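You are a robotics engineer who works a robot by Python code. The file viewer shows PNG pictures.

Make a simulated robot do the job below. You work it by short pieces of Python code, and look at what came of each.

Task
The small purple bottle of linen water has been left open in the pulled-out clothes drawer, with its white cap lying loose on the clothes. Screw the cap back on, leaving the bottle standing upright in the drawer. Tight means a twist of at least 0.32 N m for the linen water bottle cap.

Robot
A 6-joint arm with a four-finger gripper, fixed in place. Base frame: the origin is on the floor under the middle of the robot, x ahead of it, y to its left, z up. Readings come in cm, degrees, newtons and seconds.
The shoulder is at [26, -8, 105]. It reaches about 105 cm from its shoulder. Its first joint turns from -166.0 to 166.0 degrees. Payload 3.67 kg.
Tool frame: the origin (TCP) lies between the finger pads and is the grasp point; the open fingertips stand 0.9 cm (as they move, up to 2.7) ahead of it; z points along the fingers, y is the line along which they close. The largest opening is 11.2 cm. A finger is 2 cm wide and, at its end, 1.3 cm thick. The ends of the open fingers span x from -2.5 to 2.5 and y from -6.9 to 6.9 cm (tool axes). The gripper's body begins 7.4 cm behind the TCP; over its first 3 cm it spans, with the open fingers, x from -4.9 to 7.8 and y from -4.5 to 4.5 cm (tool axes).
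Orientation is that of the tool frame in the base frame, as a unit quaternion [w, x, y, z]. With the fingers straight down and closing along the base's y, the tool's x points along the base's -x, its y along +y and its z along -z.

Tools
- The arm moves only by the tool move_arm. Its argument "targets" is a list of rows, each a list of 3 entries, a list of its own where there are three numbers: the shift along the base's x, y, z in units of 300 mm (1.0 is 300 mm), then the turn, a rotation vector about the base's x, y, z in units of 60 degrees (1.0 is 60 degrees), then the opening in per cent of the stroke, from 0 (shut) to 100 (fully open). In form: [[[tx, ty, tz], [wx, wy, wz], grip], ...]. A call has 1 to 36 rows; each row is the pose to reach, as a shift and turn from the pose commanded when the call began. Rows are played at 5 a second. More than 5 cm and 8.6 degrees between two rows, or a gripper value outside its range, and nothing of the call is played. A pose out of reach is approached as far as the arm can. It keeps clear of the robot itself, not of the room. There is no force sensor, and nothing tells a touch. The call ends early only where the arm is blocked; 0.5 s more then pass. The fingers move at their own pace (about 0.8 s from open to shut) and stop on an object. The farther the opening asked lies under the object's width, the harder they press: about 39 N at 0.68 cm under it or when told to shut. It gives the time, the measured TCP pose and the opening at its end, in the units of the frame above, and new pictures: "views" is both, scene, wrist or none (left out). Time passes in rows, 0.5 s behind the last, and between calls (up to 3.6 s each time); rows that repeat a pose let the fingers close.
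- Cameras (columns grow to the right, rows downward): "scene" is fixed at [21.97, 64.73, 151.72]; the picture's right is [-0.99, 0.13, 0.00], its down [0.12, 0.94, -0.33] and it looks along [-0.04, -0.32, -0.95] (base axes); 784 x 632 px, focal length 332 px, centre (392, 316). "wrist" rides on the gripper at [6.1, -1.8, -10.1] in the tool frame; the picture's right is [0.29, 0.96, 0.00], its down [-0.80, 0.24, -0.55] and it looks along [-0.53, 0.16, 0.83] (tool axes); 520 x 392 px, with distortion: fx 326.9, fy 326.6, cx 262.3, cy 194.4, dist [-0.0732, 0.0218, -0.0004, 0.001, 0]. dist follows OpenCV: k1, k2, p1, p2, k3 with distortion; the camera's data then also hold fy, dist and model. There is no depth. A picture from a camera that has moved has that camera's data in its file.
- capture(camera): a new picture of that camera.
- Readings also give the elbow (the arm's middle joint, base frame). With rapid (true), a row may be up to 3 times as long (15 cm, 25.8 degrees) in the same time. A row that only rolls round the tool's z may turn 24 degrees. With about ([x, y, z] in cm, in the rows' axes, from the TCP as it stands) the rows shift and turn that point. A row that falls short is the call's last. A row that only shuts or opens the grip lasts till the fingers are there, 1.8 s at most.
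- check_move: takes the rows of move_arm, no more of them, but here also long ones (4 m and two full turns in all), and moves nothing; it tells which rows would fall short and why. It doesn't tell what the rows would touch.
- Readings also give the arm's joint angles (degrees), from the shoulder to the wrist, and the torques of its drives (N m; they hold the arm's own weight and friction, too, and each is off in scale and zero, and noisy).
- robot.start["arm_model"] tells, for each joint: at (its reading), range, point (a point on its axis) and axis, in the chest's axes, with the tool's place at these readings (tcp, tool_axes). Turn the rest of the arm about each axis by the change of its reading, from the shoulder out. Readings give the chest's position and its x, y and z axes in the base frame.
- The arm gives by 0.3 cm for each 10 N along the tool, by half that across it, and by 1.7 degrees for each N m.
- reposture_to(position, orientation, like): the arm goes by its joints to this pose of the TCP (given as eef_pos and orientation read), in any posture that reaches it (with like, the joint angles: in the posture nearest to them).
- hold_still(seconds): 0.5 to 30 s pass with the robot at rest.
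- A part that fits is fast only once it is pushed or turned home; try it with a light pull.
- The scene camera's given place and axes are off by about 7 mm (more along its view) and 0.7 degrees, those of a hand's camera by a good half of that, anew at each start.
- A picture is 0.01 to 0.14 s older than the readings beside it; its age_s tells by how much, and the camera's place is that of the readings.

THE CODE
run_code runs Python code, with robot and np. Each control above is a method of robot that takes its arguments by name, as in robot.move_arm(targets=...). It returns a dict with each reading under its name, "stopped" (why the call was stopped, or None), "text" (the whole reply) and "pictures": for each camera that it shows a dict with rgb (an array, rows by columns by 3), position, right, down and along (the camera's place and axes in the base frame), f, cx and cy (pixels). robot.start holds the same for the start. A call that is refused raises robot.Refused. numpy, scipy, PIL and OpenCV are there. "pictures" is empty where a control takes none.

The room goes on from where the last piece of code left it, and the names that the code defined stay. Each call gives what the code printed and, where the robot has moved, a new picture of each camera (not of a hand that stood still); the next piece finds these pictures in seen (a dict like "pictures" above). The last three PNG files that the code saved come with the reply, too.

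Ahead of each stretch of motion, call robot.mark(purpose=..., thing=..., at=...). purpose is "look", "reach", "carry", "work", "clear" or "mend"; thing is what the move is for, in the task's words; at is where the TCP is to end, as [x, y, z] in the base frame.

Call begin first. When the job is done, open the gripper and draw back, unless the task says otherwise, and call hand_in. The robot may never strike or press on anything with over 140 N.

Request:
begin()

```text
The code runs in /workdir/runs/start0.
time_s: 0.0
eef_pos: [41.3, 37.17, 109.14]
orientation: [-0.001, 0.0, 1.0, 0.0]
gripper_width: 11.21
joint angles: [-79.8, 10.3, 0.0, 106.1, 0.1, 63.6, 79.7]
joint torques: [1.64, -27.65, 1.68, -17.28, -1.9, -0.09, 0.02]
elbow: [28.25, 3.51, 145.8]
chest position: [26.07, 0.03, 104.9]
chest axes: [[1.0, -0.0002, -0.0011], [0.0002, 1.0, -0.0007], [0.0011, 0.0007, 1.0]]
at 0 s; pictures: scene, wrist
```

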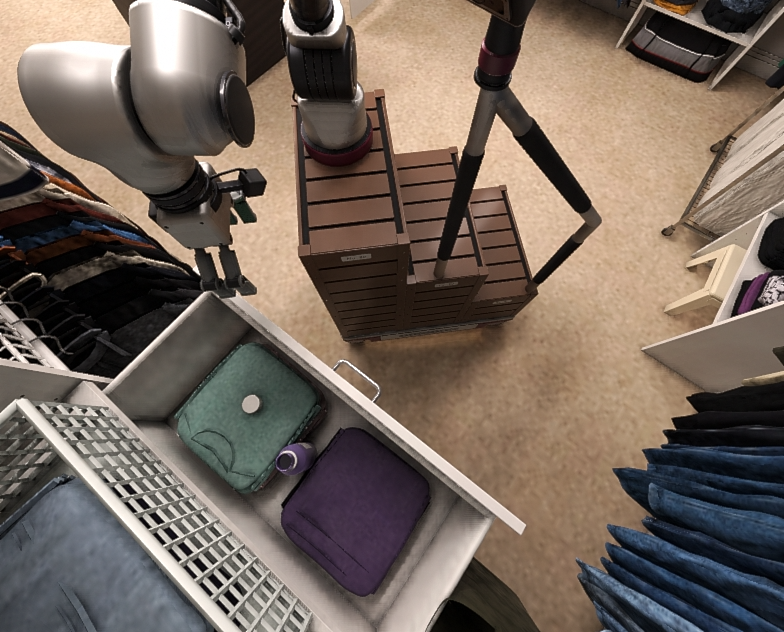

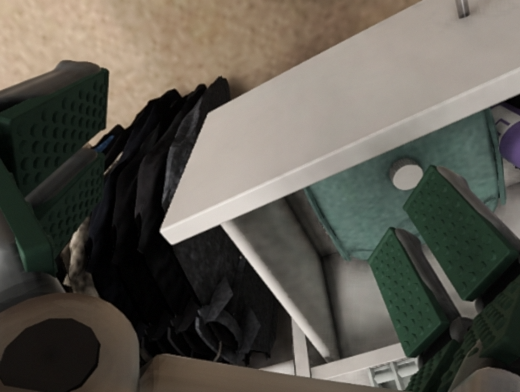

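```python
import cv2, json
from PIL import Image
st=robot.start
for k,v in st.items():
    if k!='pictures': print(k, v)
for c,p in st['pictures'].items():
    print(c,{k:v for k,v in p.items() if k!='rgb'})
sc=st['pictures']['scene']['rgb']; wr=st['pictures']['wrist']['rgb']
def crop(img,x0,y0,x1,y1,s,name):
    im=Image.fromarray(img[y0:y1,x0:x1]).resize(((x1-x0)*s,(y1-y0)*s),Image.BICUBIC); im.save(name)
crop(sc,220,370,340,490,8,'a.png')
crop(sc,80,260,540,632,2,'b.png')
crop(wr,340,80,520,240,5,'c.png')
```

```text
stopped None
text time_s: 0.0
eef_pos: [41.3, 37.17, 109.14]
orientation: [-0.001, 0.0, 1.0, 0.0]
gripper_width: 11.21
joint angles: [-79.8, 10.3, 0.0, 106.1, 0.1, 63.6, 79.7]
joint torques: [1.64, -27.65, 1.68, -17.28, -1.9, -0.09, 0.02]
elbow: [28.25, 3.51, 145.8]
chest position: [26.07, 0.03, 104.9]
chest axes: [[1.0, -0.0002, -0.0011], [0.0002, 1.0, -0.0007], [0.0011, 0.0007, 1.0]]
time_s 0.0
eef_pos [41.3, 37.17, 109.14]
orientation [-0.001, 0.0, 1.0, 0.0]
gripper_width 11.21
joint angles [-79.8, 10.3, 0.0, 106.1, 0.1, 63.6, 79.7]
joint torques [1.64, -27.65, 1.68, -17.28, -1.9, -0.09, 0.02]
elbow [28.25, 3.51, 145.8]
chest position [26.07, 0.03, 104.9]
chest axes [[1.0, -0.0002, -0.0011], [0.0002, 1.0, -0.0007], [0.0011, 0.0007, 1.0]]
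arm_model {'at': [-79.75, 10.28, 0.0, 106.07, 0.06, 63.61, 79.71], 'range': [[-164.0, 164.0], [-84.0, 118.0], [0.0, 0.0], [2.0, 147.0], [-164.0, 164.0], [-115.0, 115.0], [-172.0, 172.0]], 'point': [[-0.1, -8.06, -14.9], [-0.12, -8.07, 0.1], [0.27, -5.85, 12.62], [1.88, 3.22, 41.11], [4.12, 15.58, 39.37], [14.99, 36.91, 28.04], [14.99, 36.92, 21.04]], 'axis': [[0.0011, 0.0007, -1.0], [-0.9841, 0.1779, -0.001], [0.0, 0.0, 0.0], [-0.9841, 0.1779, -0.001], [0.1599, 0.8821, -0.4431], [-0.984, 0.1783, 0.0], [0.0003, 0.0015, -1.0]], 'slides': [False, False, False, False, False, False, False], 'tcp': [15.0, 36.94, 4.39], 'tool_axes': [[-1.0, -0.0003, -0.0003], [-0.0003, 1.0, 0.0015], [0.0003, 0.0015, -1.0]]}
scene {'position': array([ 21.97,  64.73, 151.72]), 'right': array([-0.9916,  0.129 ,  0.    ]), 'down': array([ 0.1219,  0.9374, -0.3263]), 'along': array([-0.0421, -0.3236, -0.9453]), 'f': 332.4, 'cx': 392.0, 'cy': 316.0, 'age_s': 0.106}
wrist {'position': array([ 35.2 ,  35.21, 119.18]), 'right': array([-2.892e-01,  9.573e-01,  8.000e-04]), 'down': array([0.7983, 0.2406, 0.5521]), 'along': array([ 0.5283,  0.1604, -0.8337]), 'f': 326.9, 'cx': 262.3, 'cy': 194.4, 'fy': 326.6, 'dist': array([-0.0732,  0.0218, -0.0004,  0.001 ,  0.    ]), 'model': 'radial', 'age_s': 0.029}
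at 0 s; pictures: a.png, b.png, c.png
```

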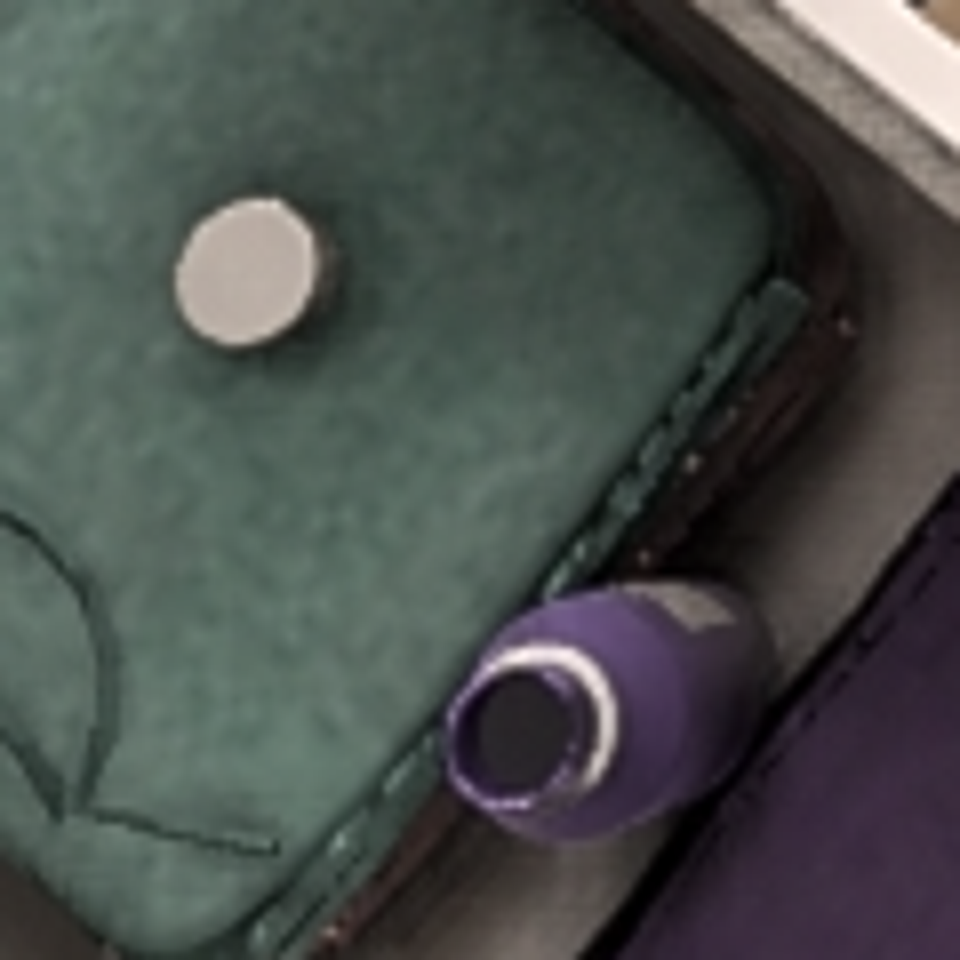

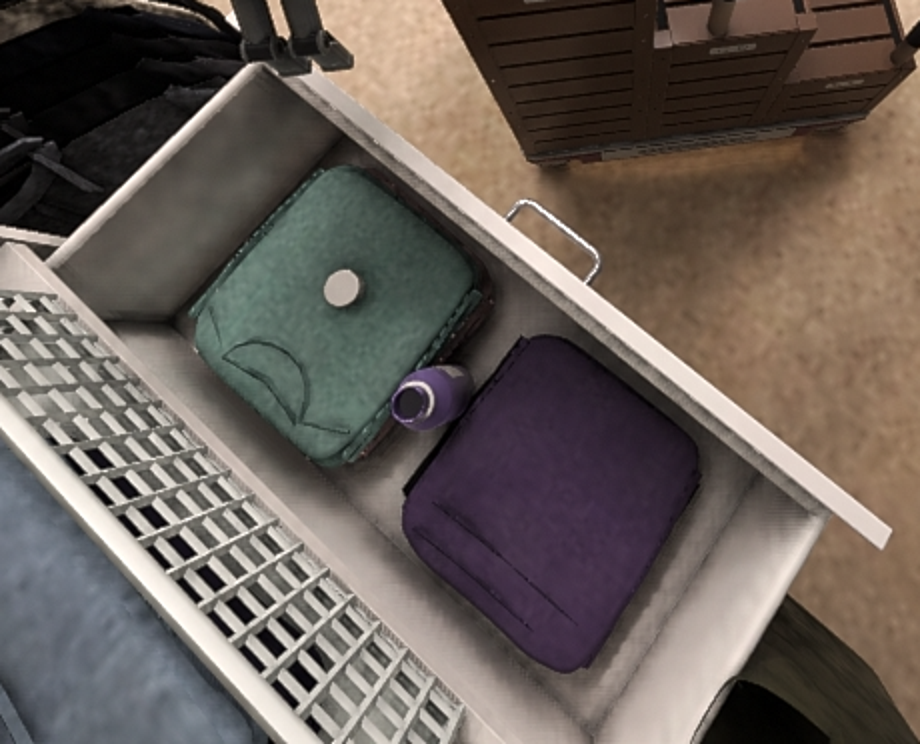

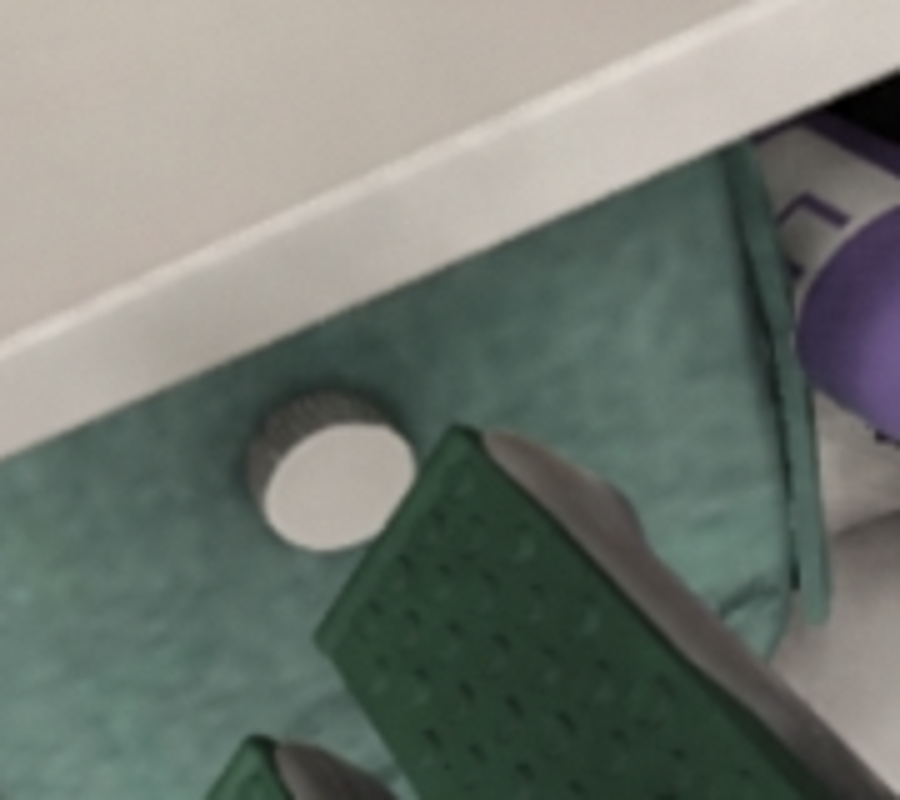

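```python
def ray(p,u,v):
    if 'dist' in p:
        K=np.array([[p['f'],0,p['cx']],[0,p['fy'],p['cy']],[0,0,1]])
        x,y=cv2.undistortPoints(np.array([[[u,v]]],float),K,np.array(p['dist']))[0,0]
    else:
        x,y=(u-p['cx'])/p['f'],(v-p['cy'])/p['f']
    d=np.array(p['right'])*x+np.array(p['down'])*y+np.array(p['along'])
    return np.array(p['position'],float), d/np.linalg.norm(d)
def tri(*rs):
    A=np.zeros((3,3));b=np.zeros(3)
    for o,d in rs:
        M=np.eye(3)-np.outer(d,d);A+=M;b+=M@o
    X=np.linalg.solve(A,b)
    return X,[round(float(np.linalg.norm(np.cross(X-o,d))),2) for o,d in rs]
def atz(r,z):
    o,d=r; return o+d*(z-o[2])/d[2]
def proj(p,X):
    X=np.atleast_2d(X)-np.array(p['position'])
    c=np.stack([X@p['right'],X@p['down'],X@p['along']],1)
    if 'dist' in p:
        K=np.array([[p['f'],0,p['cx']],[0,p['fy'],p['cy']],[0,0,1]])
        return cv2.projectPoints(c,np.zeros(3),np.zeros(3),K,np.array(p['dist']))[0][:,0]
    return c[:,:2]/c[:,2:]*p['f']+[p['cx'],p['cy']]
np.set_printoptions(precision=2,suppress=True)
S0=st['pictures']['scene'];W0=st['pictures']['wrist']
print('cap',tri(ray(S0,250.3,403.5),ray(W0,407.5,176.7)))
# drawer front corner
print('front corner',tri(ray(S0,213,283),ray(W0,161,232)))
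print('side wall/front',tri(ray(S0,207,292),ray(W0,223,223)))
print('side wall back',tri(ray(S0,104,392),ray(W0,331,362)))
for z in (75,80,85,90,95):
    print(z,'mouth',atz(ray(S0,284,461.5),z),'front R',atz(ray(S0,524,528),z), 'side wall/front',atz(ray(S0,207,292),z))
crop(sc,150,230,310,350,6,'a.png')
crop(wr,0,0,520,392,2,'b.png')
```

```text
cap (array([48.01, 56.48, 87.31]), [0.25, 0.25])
front corner (array([52.61, 33.67, 97.44]), [2.41, 2.41])
side wall/front (array([51.98, 37.19, 97.56]), [0.54, 0.54])
side wall back (array([66.11, 52.97, 99.44]), [0.72, 0.72])
75 mouth [45.48 67.89 75.  ] front R [-1.85 86.38 75.  ] side wall/front [63.67 26.19 75.  ]
80 mouth [43.95 67.68 80.  ] front R [-0.3  84.97 80.  ] side wall/front [60.95 28.7  80.  ]
85 mouth [42.42 67.48 85.  ] front R [ 1.25 83.56 85.  ] side wall/front [58.23 31.21 85.  ]
90 mouth [40.88 67.27 90.  ] front R [ 2.81 82.15 90.  ] side wall/front [55.52 33.72 90.  ]
95 mouth [39.35 67.07 95.  ] front R [ 4.36 80.74 95.  ] side wall/front [52.8  36.23 95.  ]
at 0 s; pictures: a.png, b.png
```

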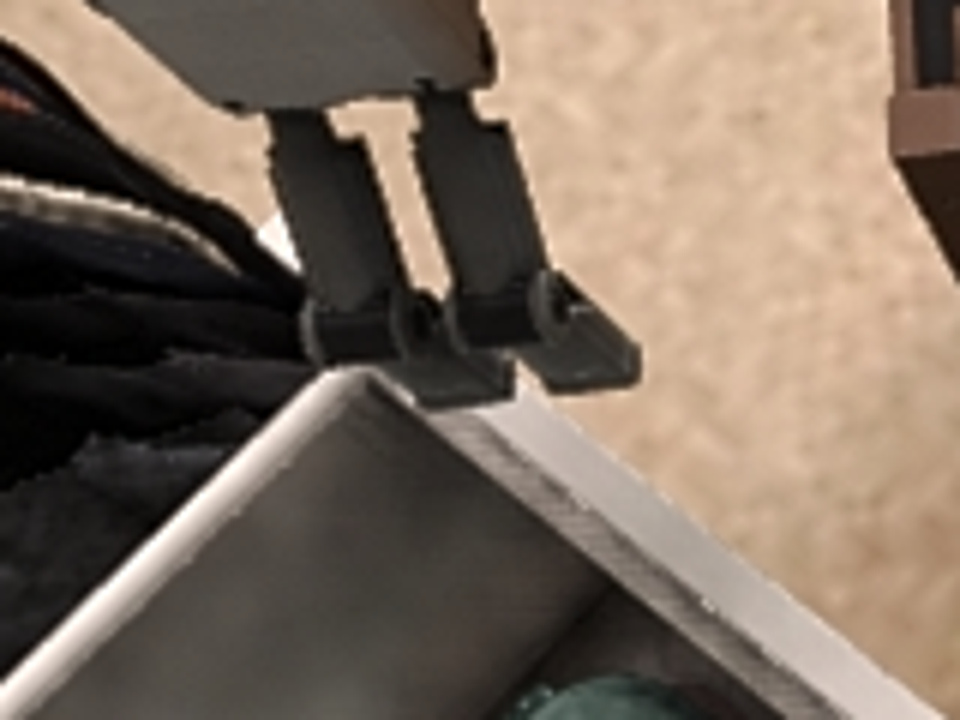

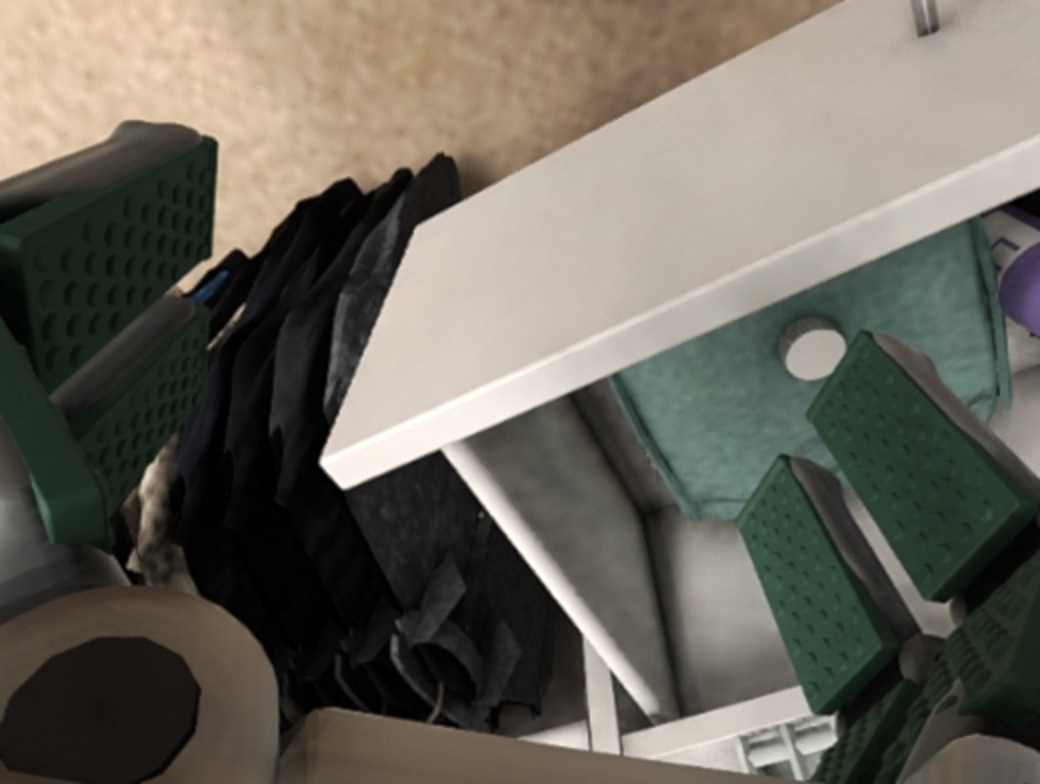

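```python
crop(sc,0,340,340,632,3,'a.png')
crop(sc,100,120,300,310,5,'b.png')
for z in (97,99,101):
    a=atz(ray(S0,207,292),z);b=atz(ray(S0,492,518),z)
    t=(b-a)/np.linalg.norm(b-a); n=np.array([t[1],-t[0],0])
    print(z,a,b,t,n)
    for name,uv in dict(cabL=(104,392),cabR=(380,631),cab2=(313,612),basket_top1=(20,402),basket_top2=(252,631),bb1=(75,405),bb2=(310,610)).items():
        q=atz(ray(S0,*uv),z); print('   ',name,q,round((q-a)@t,1),round((q-a)@n,1))
    for zz in (88,92,96):
        q=atz(ray(S0,284,461.5),zz); print('   mouth',q,round((q-a)@t,1),round((q-a)@n,1))
    q=np.array([48,56.5,87.3]); print('   cap',round((q-a)@t,1),round((q-a)@n,1))
    q=S0['position']; print('   cam',round((q-a)@t,1),round((q-a)@n,1))
```

```text
97 [51.71 37.24 97.  ] [ 9.23 78.36 97.  ] [-0.72  0.7   0.  ] [0.7  0.72 0.  ]
    cabL [67.3  52.87 97.  ] -0.3 22.1
    cabR [26.73 89.16 97.  ] 54.1 19.9
    cab2 [35.35 86.   97.  ] 45.7 23.7
    basket_top1 [80.38 52.75 97.  ] -9.8 31.1
    basket_top2 [43.39 86.99 97.  ] 40.6 30.0
    bb1 [71.58 54.36 97.  ] -2.4 26.1
    bb2 [35.73 85.74 97.  ] 45.2 23.7
   mouth [41.5  67.35 88.  ] 28.3 14.5
   mouth [40.27 67.19 92.  ] 29.1 13.6
   mouth [39.04 67.02 96.  ] 29.8 12.6
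   cap 16.1 11.3
   cam 40.5 -0.9
99 [50.62 38.24 99.  ] [ 9.69 77.86 99.  ] [-0.72  0.7   0.  ] [0.7  0.72 0.  ]
    cabL [65.64 53.3  99.  ] -0.3 21.3
    cabR [26.56 88.27 99.  ] 52.1 19.2
    cab2 [34.86 85.23 99.  ] 44.0 22.8
    basket_top1 [78.25 53.19 99.  ] -9.5 29.9
    basket_top2 [42.61 86.18 99.  ] 39.1 28.9
    bb1 [69.77 54.74 99.  ] -2.3 25.2
    bb2 [35.23 84.97 99.  ] 43.6 22.9
   mouth [41.5  67.35 88.  ] 26.8 14.6
   mouth [40.27 67.19 92.  ] 27.6 13.6
   mouth [39.04 67.02 96.  ] 28.3 12.6
   cap 14.6 11.3
   cam 39.0 -0.9
101 [ 49.54  39.25 101.  ] [ 10.16  77.36 101.  ] [-0.72  0.7   0.  ] [0.7  0.72 0.  ]
    cabL [ 63.99  53.74 101.  ] -0.3 20.5
    cabR [ 26.39  87.37 101.  ] 50.1 18.5
    cab2 [ 34.37  84.45 101.  ] 42.3 21.9
    basket_top1 [ 76.11  53.63 101.  ] -9.1 28.8
    basket_top2 [ 41.82  85.37 101.  ] 37.6 27.8
    bb1 [ 67.95  55.12 101.  ] -2.2 24.2
    bb2 [ 34.73  84.2  101.  ] 41.9 22.0
   mouth [41.5  67.35 88.  ] 25.3 14.6
   mouth [40.27 67.19 92.  ] 26.1 13.6
   mouth [39.04 67.02 96.  ] 26.9 12.7
   cap 13.1 11.3
   cam 37.5 -0.9
at 0 s; pictures: a.png, b.png
```

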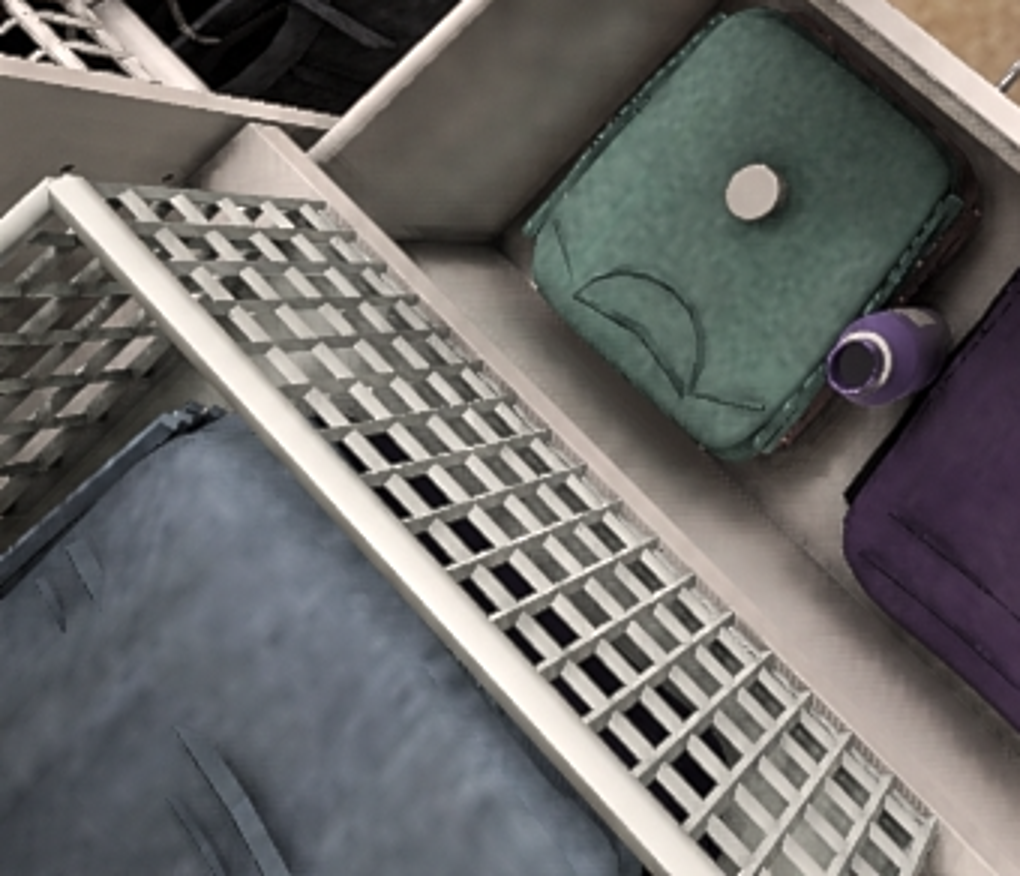

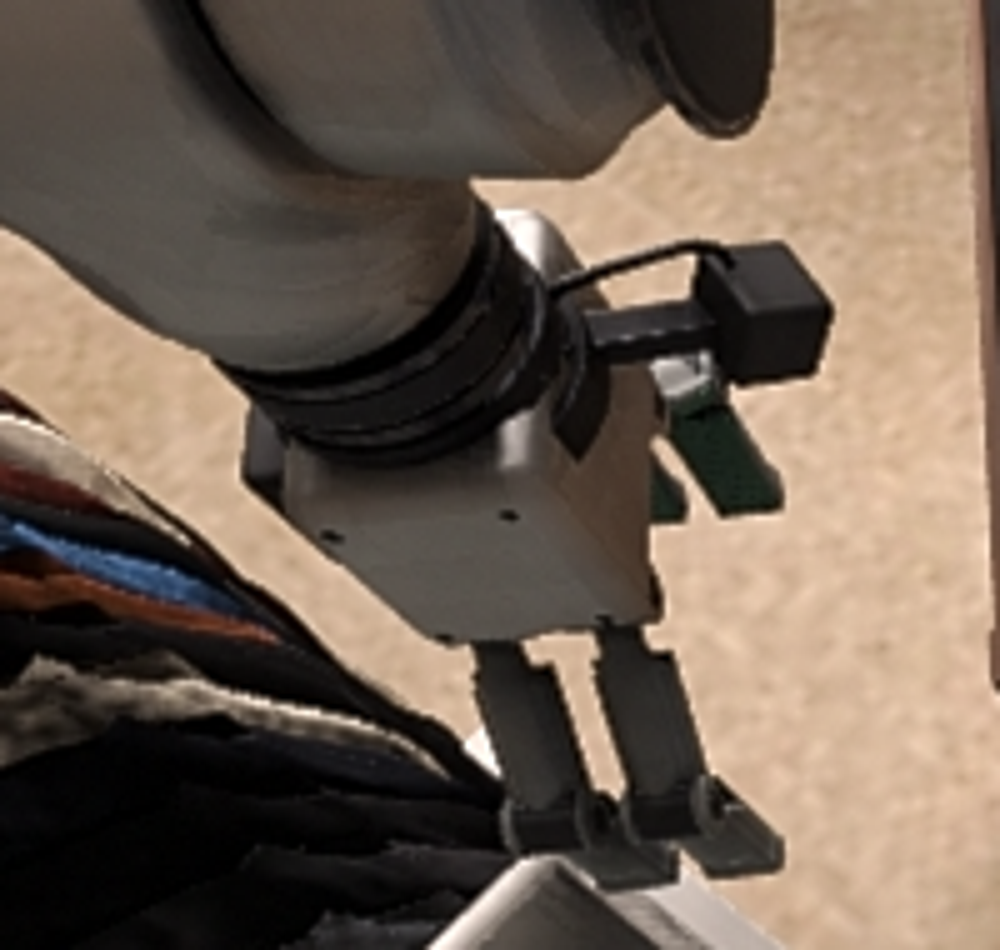

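```python
from scipy.spatial.transform import Rotation as Rot
def Rdown(th):
    t=np.radians(th); x=np.array([np.cos(t),np.sin(t),0]); z=np.array([0,0,-1.]); return np.stack([x,np.cross(z,x),z],1)
def Rq(q): return Rot.from_quat([q[1],q[2],q[3],q[0]]).as_matrix()
R0=Rq(st['orientation']);P0=np.array(st['eef_pos'])
camT=dict(position=R0.T@(W0['position']-P0),right=R0.T@W0['right'],down=R0.T@W0['down'],along=R0.T@W0['along'])
print(camT)
def simcam(P,R):
    d={k:v for k,v in W0.items() if k!='rgb'}
    d['position']=P+R@camT['position']
    for k in('right','down','along'): d[k]=R@camT[k]
    return d
cmd=dict(P=P0.copy(),th=180.0,g=100.0)
def rows_for(path):
    return [[list(map(float,(np.array(P)-cmd['P'])/30)),[0,0,float((th-cmd['th'])/60)],float(g)] for P,th,g in path]
log=[]
def go(path,views='wrist'):
    r=robot.move_arm(targets=rows_for(path),views=views)
    if r['stopped'] is None:
        cmd['P']=np.array(path[-1][0],float);cmd['th']=path[-1][1];cmd['g']=path[-1][2]
    log.append(r)
    R=Rq(r['orientation'])
    print('t',r['time_s'],'stop',r['stopped'],'pos',r['eef_pos'],'cmd',cmd['P'],'th %.2f'%(np.degrees(np.arctan2(R[1,0],R[0,0]))%360),'z',R[:,2]*57.3,'w',r['gripper_width'],'\n  q',r['joint angles'],'tq',r['joint torques'])
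    return r
def ease(n): 
    s=np.arange(1,n+1)/n; return 0.5*s+0.5*(0.5-0.5*np.cos(np.pi*s))
capP=np.array([48,56.5,87.3]); mouth=np.array([40.3,67.2,92])
for th in (290,300,310,320):
  for z in (103,98,93):
    c=simcam(np.array([48,56.5,z]),Rdown(th)); print(th,z,proj(c,[capP,mouth]).ravel())
path=[]
for s in ease(21):
    P=P0+(np.array([48,56.5,0])-P0)*s; P[2]=P0[2]+(101-P0[2])*s**3
    path.append((P,180+130*s,100))
print(np.max(np.diff([p[1] for p in path])))
print(robot.check_move(targets=rows_for(path))['text'])
print(robot.check_move(targets=rows_for([([48,56.5,100],310,50),([48,56.5,86],310,50),([48,56.5,97],310,50),([40.3,67.2,97],310,50),([40.3,67.2,92],310,50),([40.3,67.2,92],220,50),([40.3,67.2,92],110,50)]))['text'])
```

```text
{'position': array([  6.12,  -1.96, -10.03]), 'right': array([ 0.29,  0.96, -0.  ]), 'down': array([-0.8 ,  0.24, -0.55]), 'along': array([-0.53,  0.16,  0.83])}
290 103 [263.65  79.09 260.65 248.2 ]
290 98 [263.92  98.84 260.41 294.24]
290 93 [264.33 128.72 260.11 357.94]
300 103 [263.65  79.09 234.25 246.1 ]
300 98 [263.92  98.84 229.6  292.02]
300 93 [264.33 128.72 223.27 355.68]
310 103 [263.65  79.09 208.14 240.51]
310 98 [263.92  98.84 199.   286.11]
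310 93 [264.33 128.72 186.46 349.65]
320 103 [263.65  79.09 182.59 231.37]
320 98 [263.92  98.84 168.8  276.4 ]
320 93 [264.33 128.72 149.73 339.68]
7.952694178355671
every row is in reach
every row is in reach
at 0 s; pictures: scene, wrist
```

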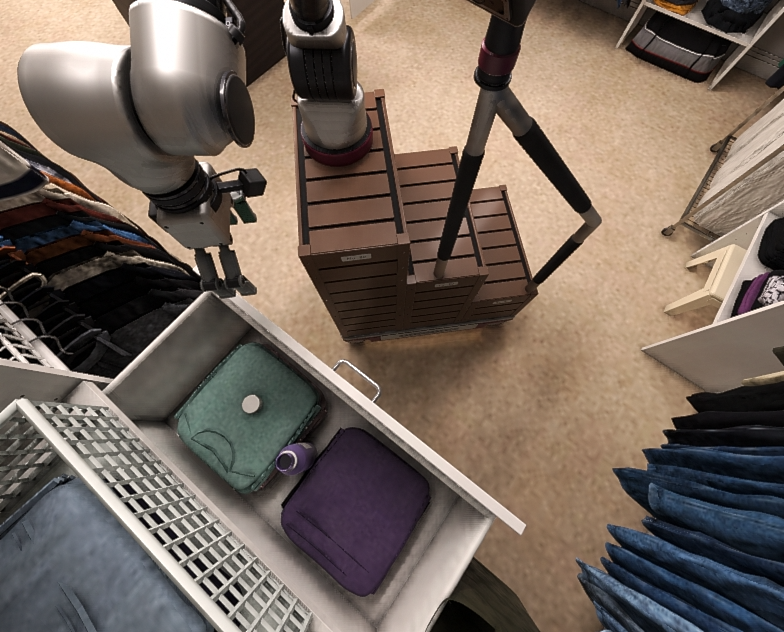

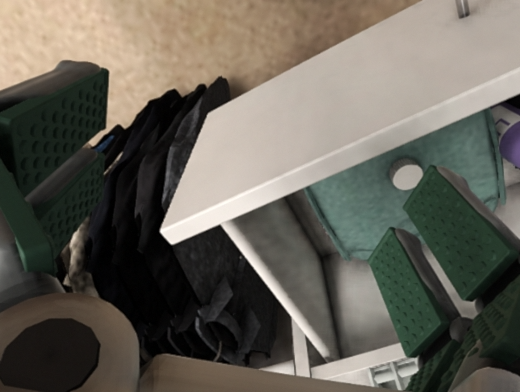

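```python
robot.mark(purpose="reach",thing="white cap",at=[48,56.5,86.5])
path=[]
for s in ease(19):
    P=P0+(np.array([48,56.5,0])-P0)*s; P[2]=P0[2]+(100-P0[2])*s**3
    path.append((P,180+120*s,100-30*s))
r=go(path,'both')
W1=r['pictures']['wrist'];S1=r['pictures']['scene']
crop(W1['rgb'],0,0,520,392,2,'a.png')
```

```text
t 5.4 stop None pos [47.8, 56.23, 100.12] cmd [ 48.   56.5 100. ] th 300.25 z [ -0.21  -0.14 -57.3 ] w 7.8 
  q [-77.2, 41.4, 0.0, 70.3, 0.0, 68.4, -43.1] tq [0.85, -47.36, 1.9, -17.62, -1.94, -0.06, 0.09]
at 5 s; pictures: scene, wrist, a.png
```

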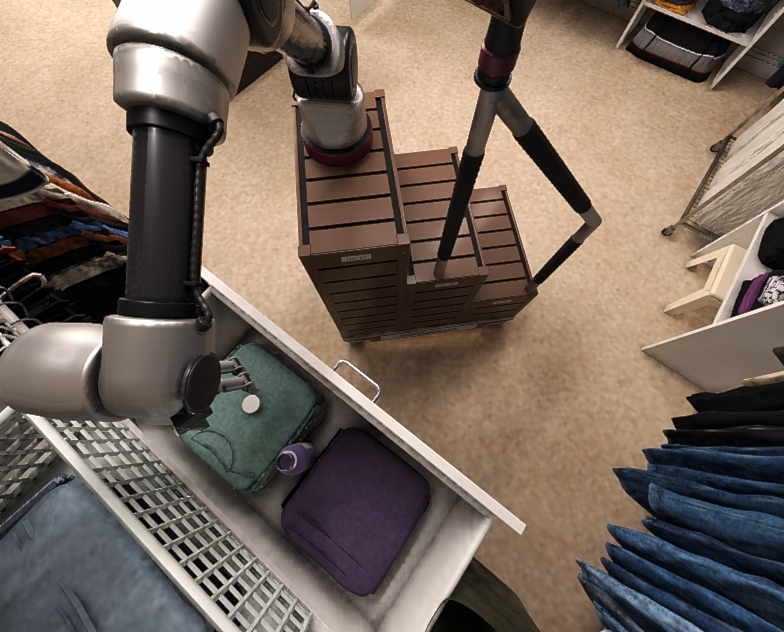

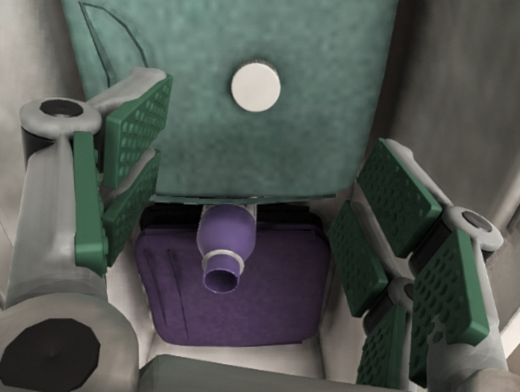

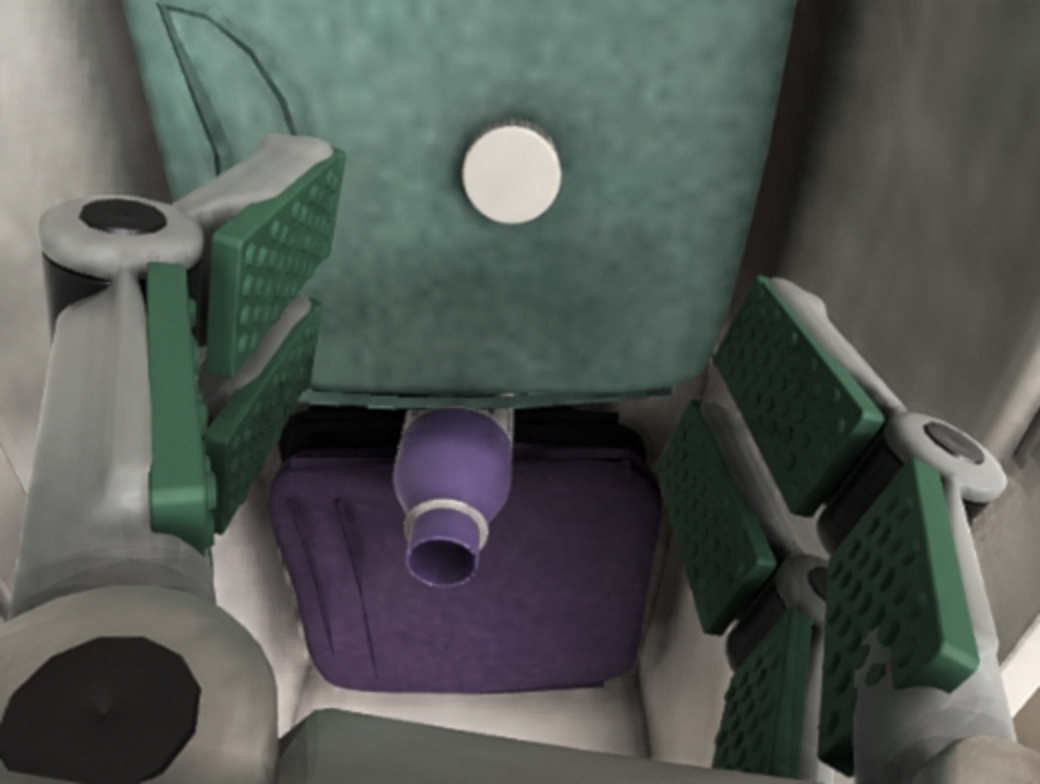

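```python
print({k:v for k,v in W1.items() if k!='rgb'})
print(seen['wrist']['position'],seen['wrist']['along'])
crop(W1['rgb'],216,50,296,130,12,'a.png')
crop(W1['rgb'],180,190,280,300,9,'b.png')
crop(S1['rgb'],268,436,324,484,18,'c.png')
```

```text
{'position': array([ 52.51,  51.86, 110.32]), 'right': array([-0.68, -0.73,  0.01]), 'down': array([-0.61,  0.57,  0.55]), 'along': array([-0.41,  0.37, -0.83]), 'f': 326.9, 'cx': 262.3, 'cy': 194.4, 'fy': 326.6, 'dist': array([-0.07,  0.02, -0.  ,  0.  ,  0.  ]), 'model': 'radial', 'age_s': 0.047}
[ 52.51  51.86 110.32] [-0.41  0.37 -0.83]
at 5 s; pictures: a.png, b.png, c.png
```

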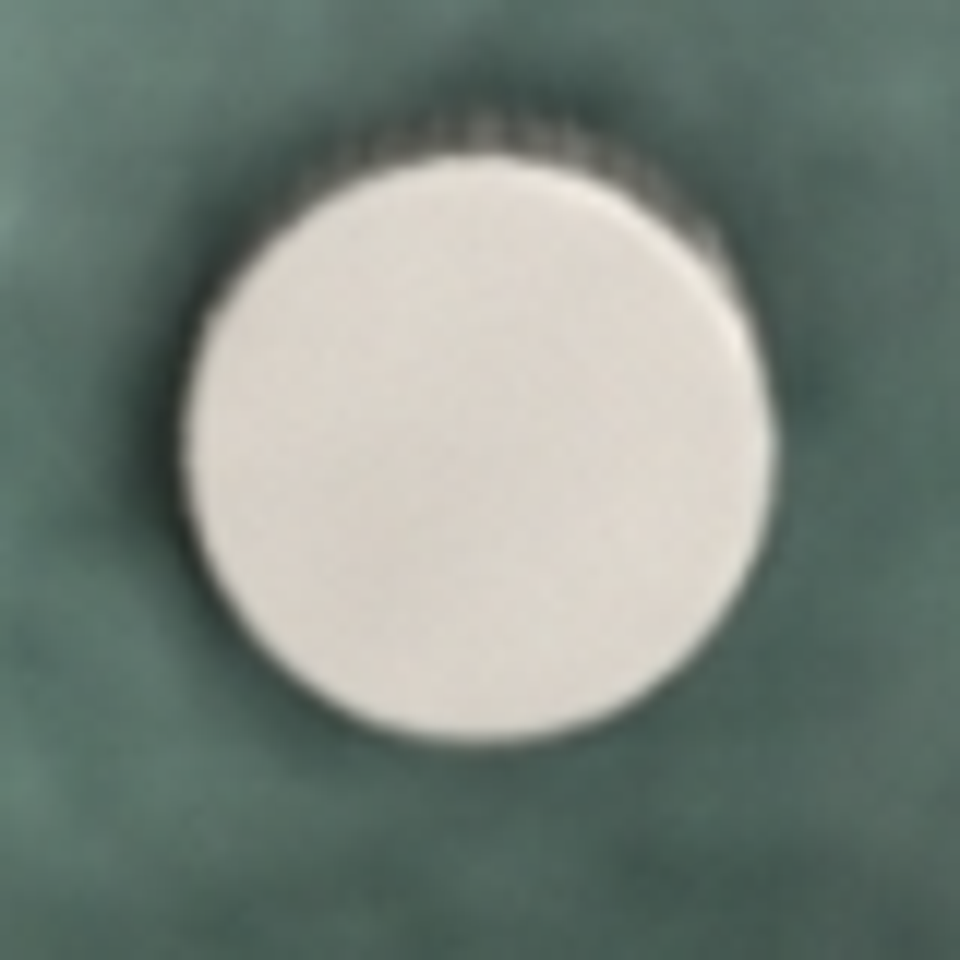

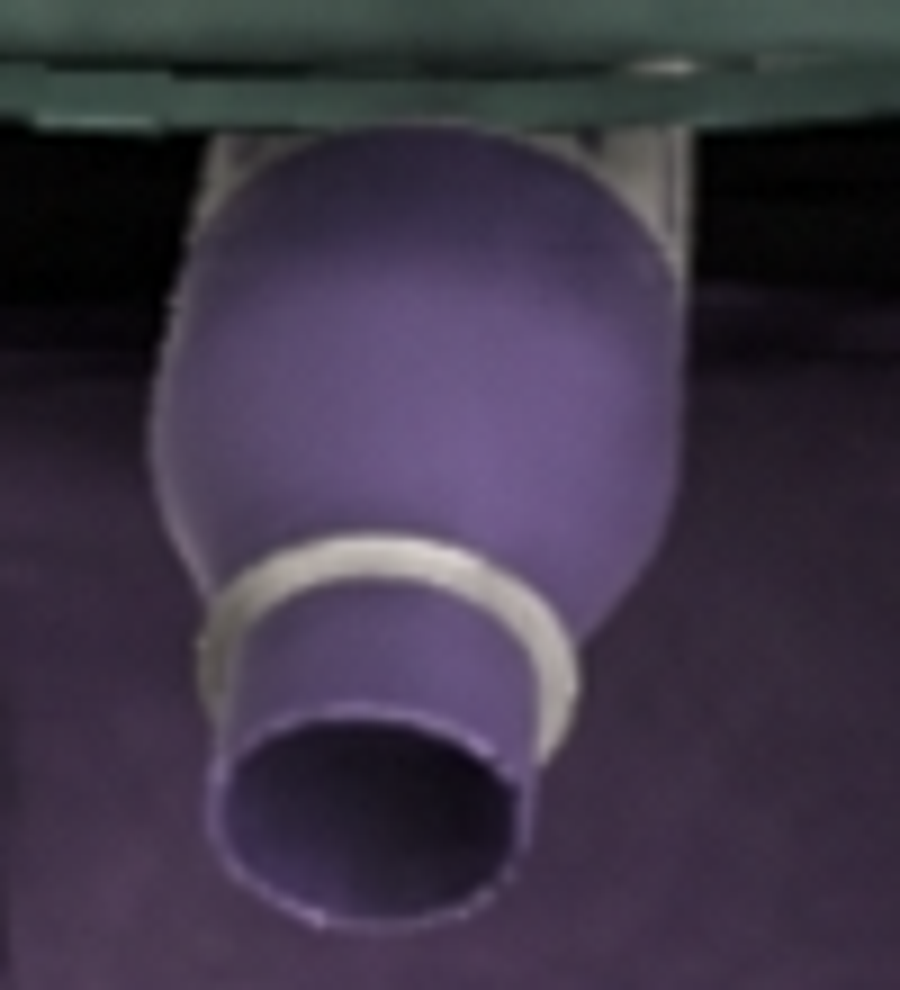

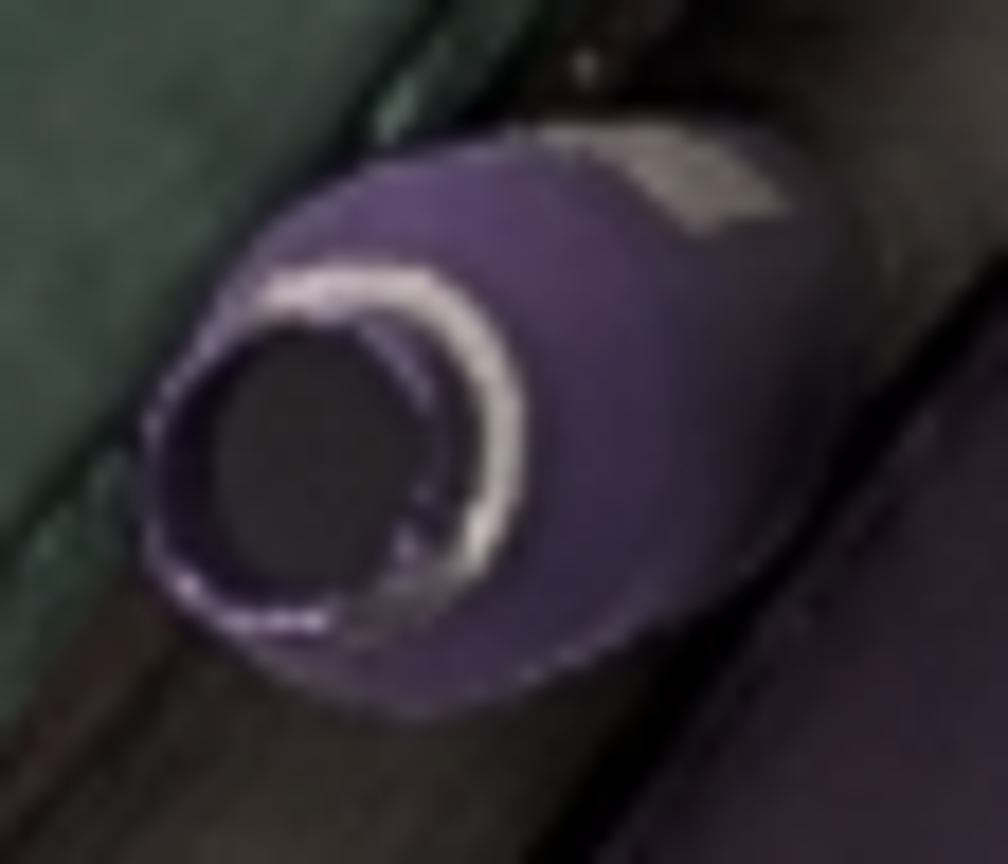

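```python
np.set_printoptions(precision=3,suppress=True)
def px(x0,y0,s,u,v): return (x0+u/s-0.5,y0+v/s-0.5)
c1=px(216,50,12,480,449); c0=(407.5,176.7); cs=(250.3,403.5)
print('W0W1',tri(ray(W0,*c0),ray(W1,*c1)))
print('SW1',tri(ray(S0,*cs),ray(W1,*c1)))
X,e=tri(ray(S0,*cs),ray(W1,*c1),ray(W0,*c0));print('all',X,e)
for z in (86.5,87,87.5):
    print(z,atz(ray(W1,*c1),z),np.linalg.norm(atz(ray(W1,*px(216,50,12,184,449)),z)-atz(ray(W1,*px(216,50,12,777,449)),z)))
m1=px(180,190,9,371,818); ms=px(268,436,18,295,468)
M,e=tri(ray(S0,*ms),ray(W1,*m1));print('mouth',M,e)
z=M[2]
print('mouth dia',np.linalg.norm(atz(ray(W1,*px(180,190,9,207,810)),z)-atz(ray(W1,*px(180,190,9,535,826)),z)))
def circ(C,r,n=72):
    a=np.linspace(0,2*np.pi,n+1); return np.array(C)+r*np.stack([np.cos(a),np.sin(a),0*a],1)
def over(p,curves,box,s,name):
    x0,y0,x1,y1=box
    im=np.array(Image.fromarray(p['rgb'][y0:y1,x0:x1]).resize(((x1-x0)*s,(y1-y0)*s),Image.BICUBIC))
    cols=[(255,0,0),(0,255,0),(0,160,255),(255,255,0),(255,0,255),(0,255,255)]
    for i,c in enumerate(curves):
        q=(proj(p,c)-[x0,y0]+0.5)*s-0.5
        cv2.polylines(im,[np.round(q).astype(np.int32)],False,cols[i%6],1,cv2.LINE_AA)
    Image.fromarray(im).save(name)
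Mw=atz(ray(W1,*m1),z)
over(W1,[circ(Mw,1.35),circ(Mw-[0,0,1.7],1.65),circ(Mw-[0,0,5.5],2.5),circ(Mw-[0,0,7.5],2.5)],(180,190,280,300),9,'a.png')
Ms=atz(ray(S0,*ms),z)
over(S1,[circ(Ms,1.35),circ(Ms-[0,0,1.7],1.65),circ(Ms-[0,0,5.5],2.5),circ(Ms-[0,0,15],2.5)],(268,436,324,484),18,'b.png')
Cw=atz(ray(W0,*c0),87.2)
over(W0,[circ(Cw,1.65),circ(Cw-[0,0,1.6],1.65)],(380,145,440,200),15,'c.png')
```

```text
W0W1 (array([48.205, 56.37 , 87.521]), [0.03, 0.03])
SW1 (array([48.035, 56.464, 86.669]), [0.06, 0.06])
all [48.092 56.476 87.179] [0.27, 0.09, 0.24]
86.5 [48.03 56.55 86.5 ] 3.5697741437620296
87 [48.124 56.451 87.   ] 3.494841856949227
87.5 [48.218 56.353 87.5  ] 3.41990957013642
mouth [40.198 67.339 92.867] [0.25, 0.25]
mouth dia 2.8480857594324336
at 5 s; pictures: a.png, b.png, c.png
```

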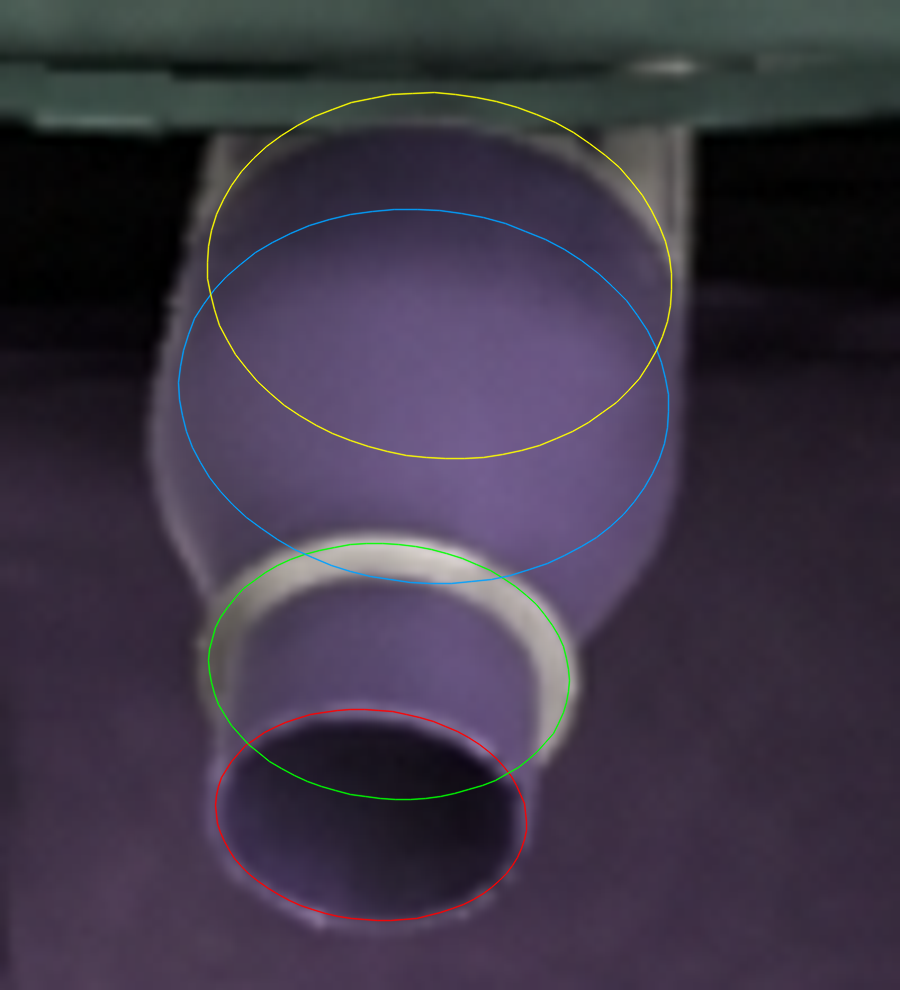

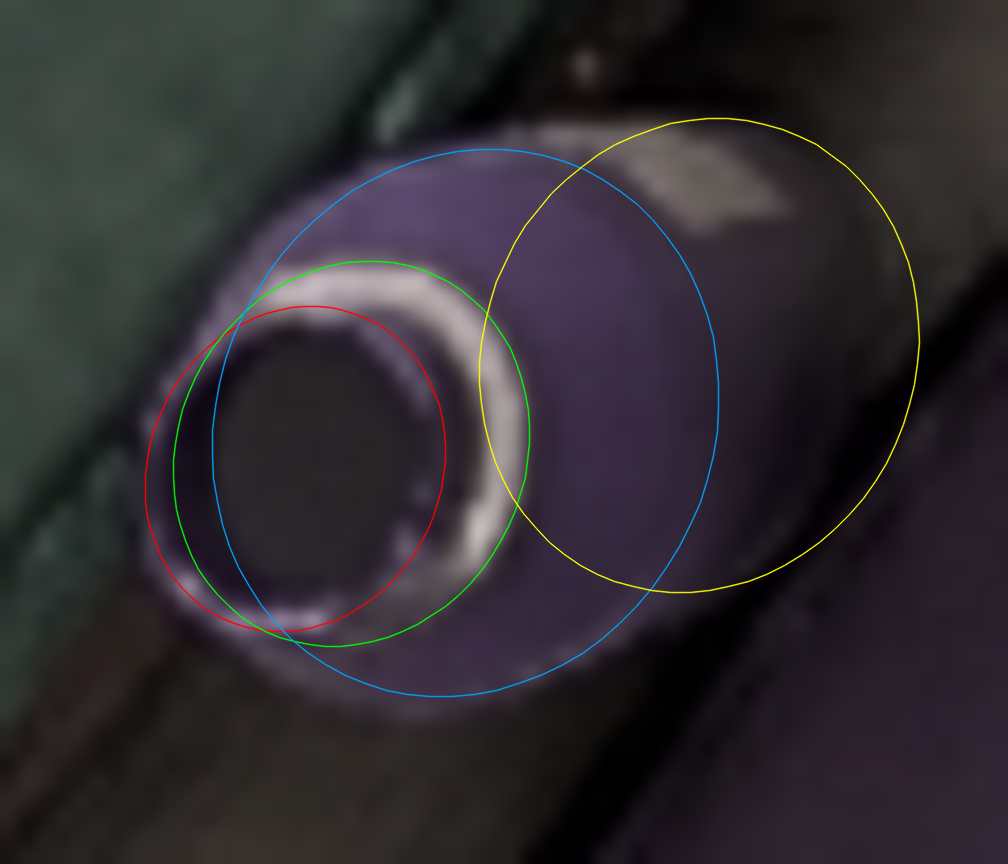

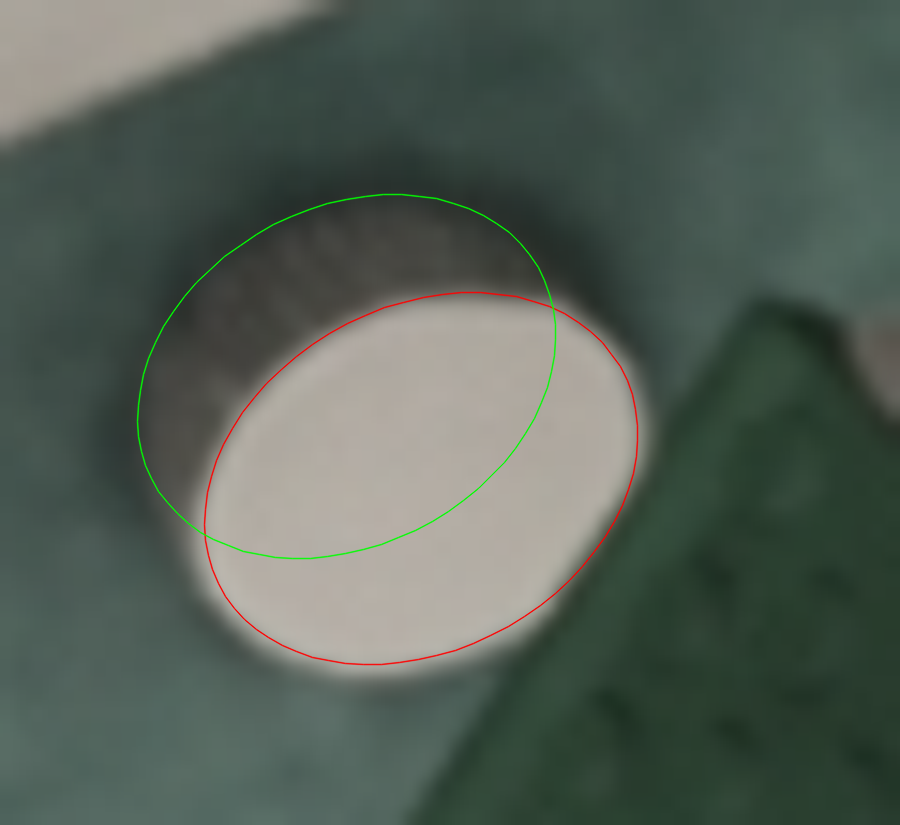

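```python
TC={k:v for k,v in W0.items() if k!='rgb'}
TC.update(position=np.array([6.1,-1.8,-10.1]))
R1=Rq(log[0]['orientation']);P1=np.array(log[0]['eef_pos'])
print(R1.T@(W1['position']-P1),R1.T@W1['right'],R1.T@W1['down'],R1.T@W1['along'])
print(camT)
for k in('right','down','along'): TC[k]=(camT[k]+R1.T@W1[k])/2
def aty(r,y):
    o,d=r; return o+d*(y-o[1])/d[1]
def atx(r,x):
    o,d=r; return o+d*(x-o[0])/d[0]
for w,pts in ((11.21,[(432.5,166),(403.5,206.5),(391,228),(368,261)]),(7.8,[(381,139),(356.5,178),(347,202),(327,236)])):
    for p in pts: print(w,aty(ray(TC,p[0]-.5,p[1]-.5),w/2))
for w,pts in ((11.21,[(108.5,70),(106.5,128),(104,154),(103,208)]),(7.8,[(173,76),(166,127),(160,152),(155,197)])):
    for p in pts: print(w,aty(ray(TC,p[0]-.5,p[1]-.5),-w/2))
crop(W1['rgb'],90,55,200,275,5,'a.png')
crop(W1['rgb'],315,125,455,325,5,'b.png')
```

```text
[  6.151  -1.821 -10.207] [ 0.287  0.958 -0.001] [-0.799  0.239 -0.552] [-0.528  0.159  0.834]
{'position': array([  6.12 ,  -1.96 , -10.028]), 'right': array([ 0.289,  0.957, -0.   ]), 'down': array([-0.797,  0.241, -0.554]), 'along': array([-0.53 ,  0.16 ,  0.833])}
11.21 [2.594 5.605 0.047]
11.21 [0.632 5.605 0.183]
11.21 [-0.423  5.605  0.095]
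11.21 [-2.427  5.605  0.156]
7.8 [2.619 3.9   1.208]
7.8 [0.651 3.9   1.507]
7.8 [-0.42  3.9   1.24]
7.8 [-2.524  3.9    1.386]
11.21 [ 2.704 -5.605 -0.073]
11.21 [ 0.746 -5.605 -0.001]
11.21 [-0.189 -5.605 -0.128]
11.21 [-2.636 -5.605 -0.056]
7.8 [ 2.729 -3.9    1.015]
7.8 [ 0.786 -3.9    1.165]
7.8 [-0.048 -3.9    0.726]
7.8 [-2.321 -3.9    0.988]
at 5 s; pictures: a.png, b.png
```

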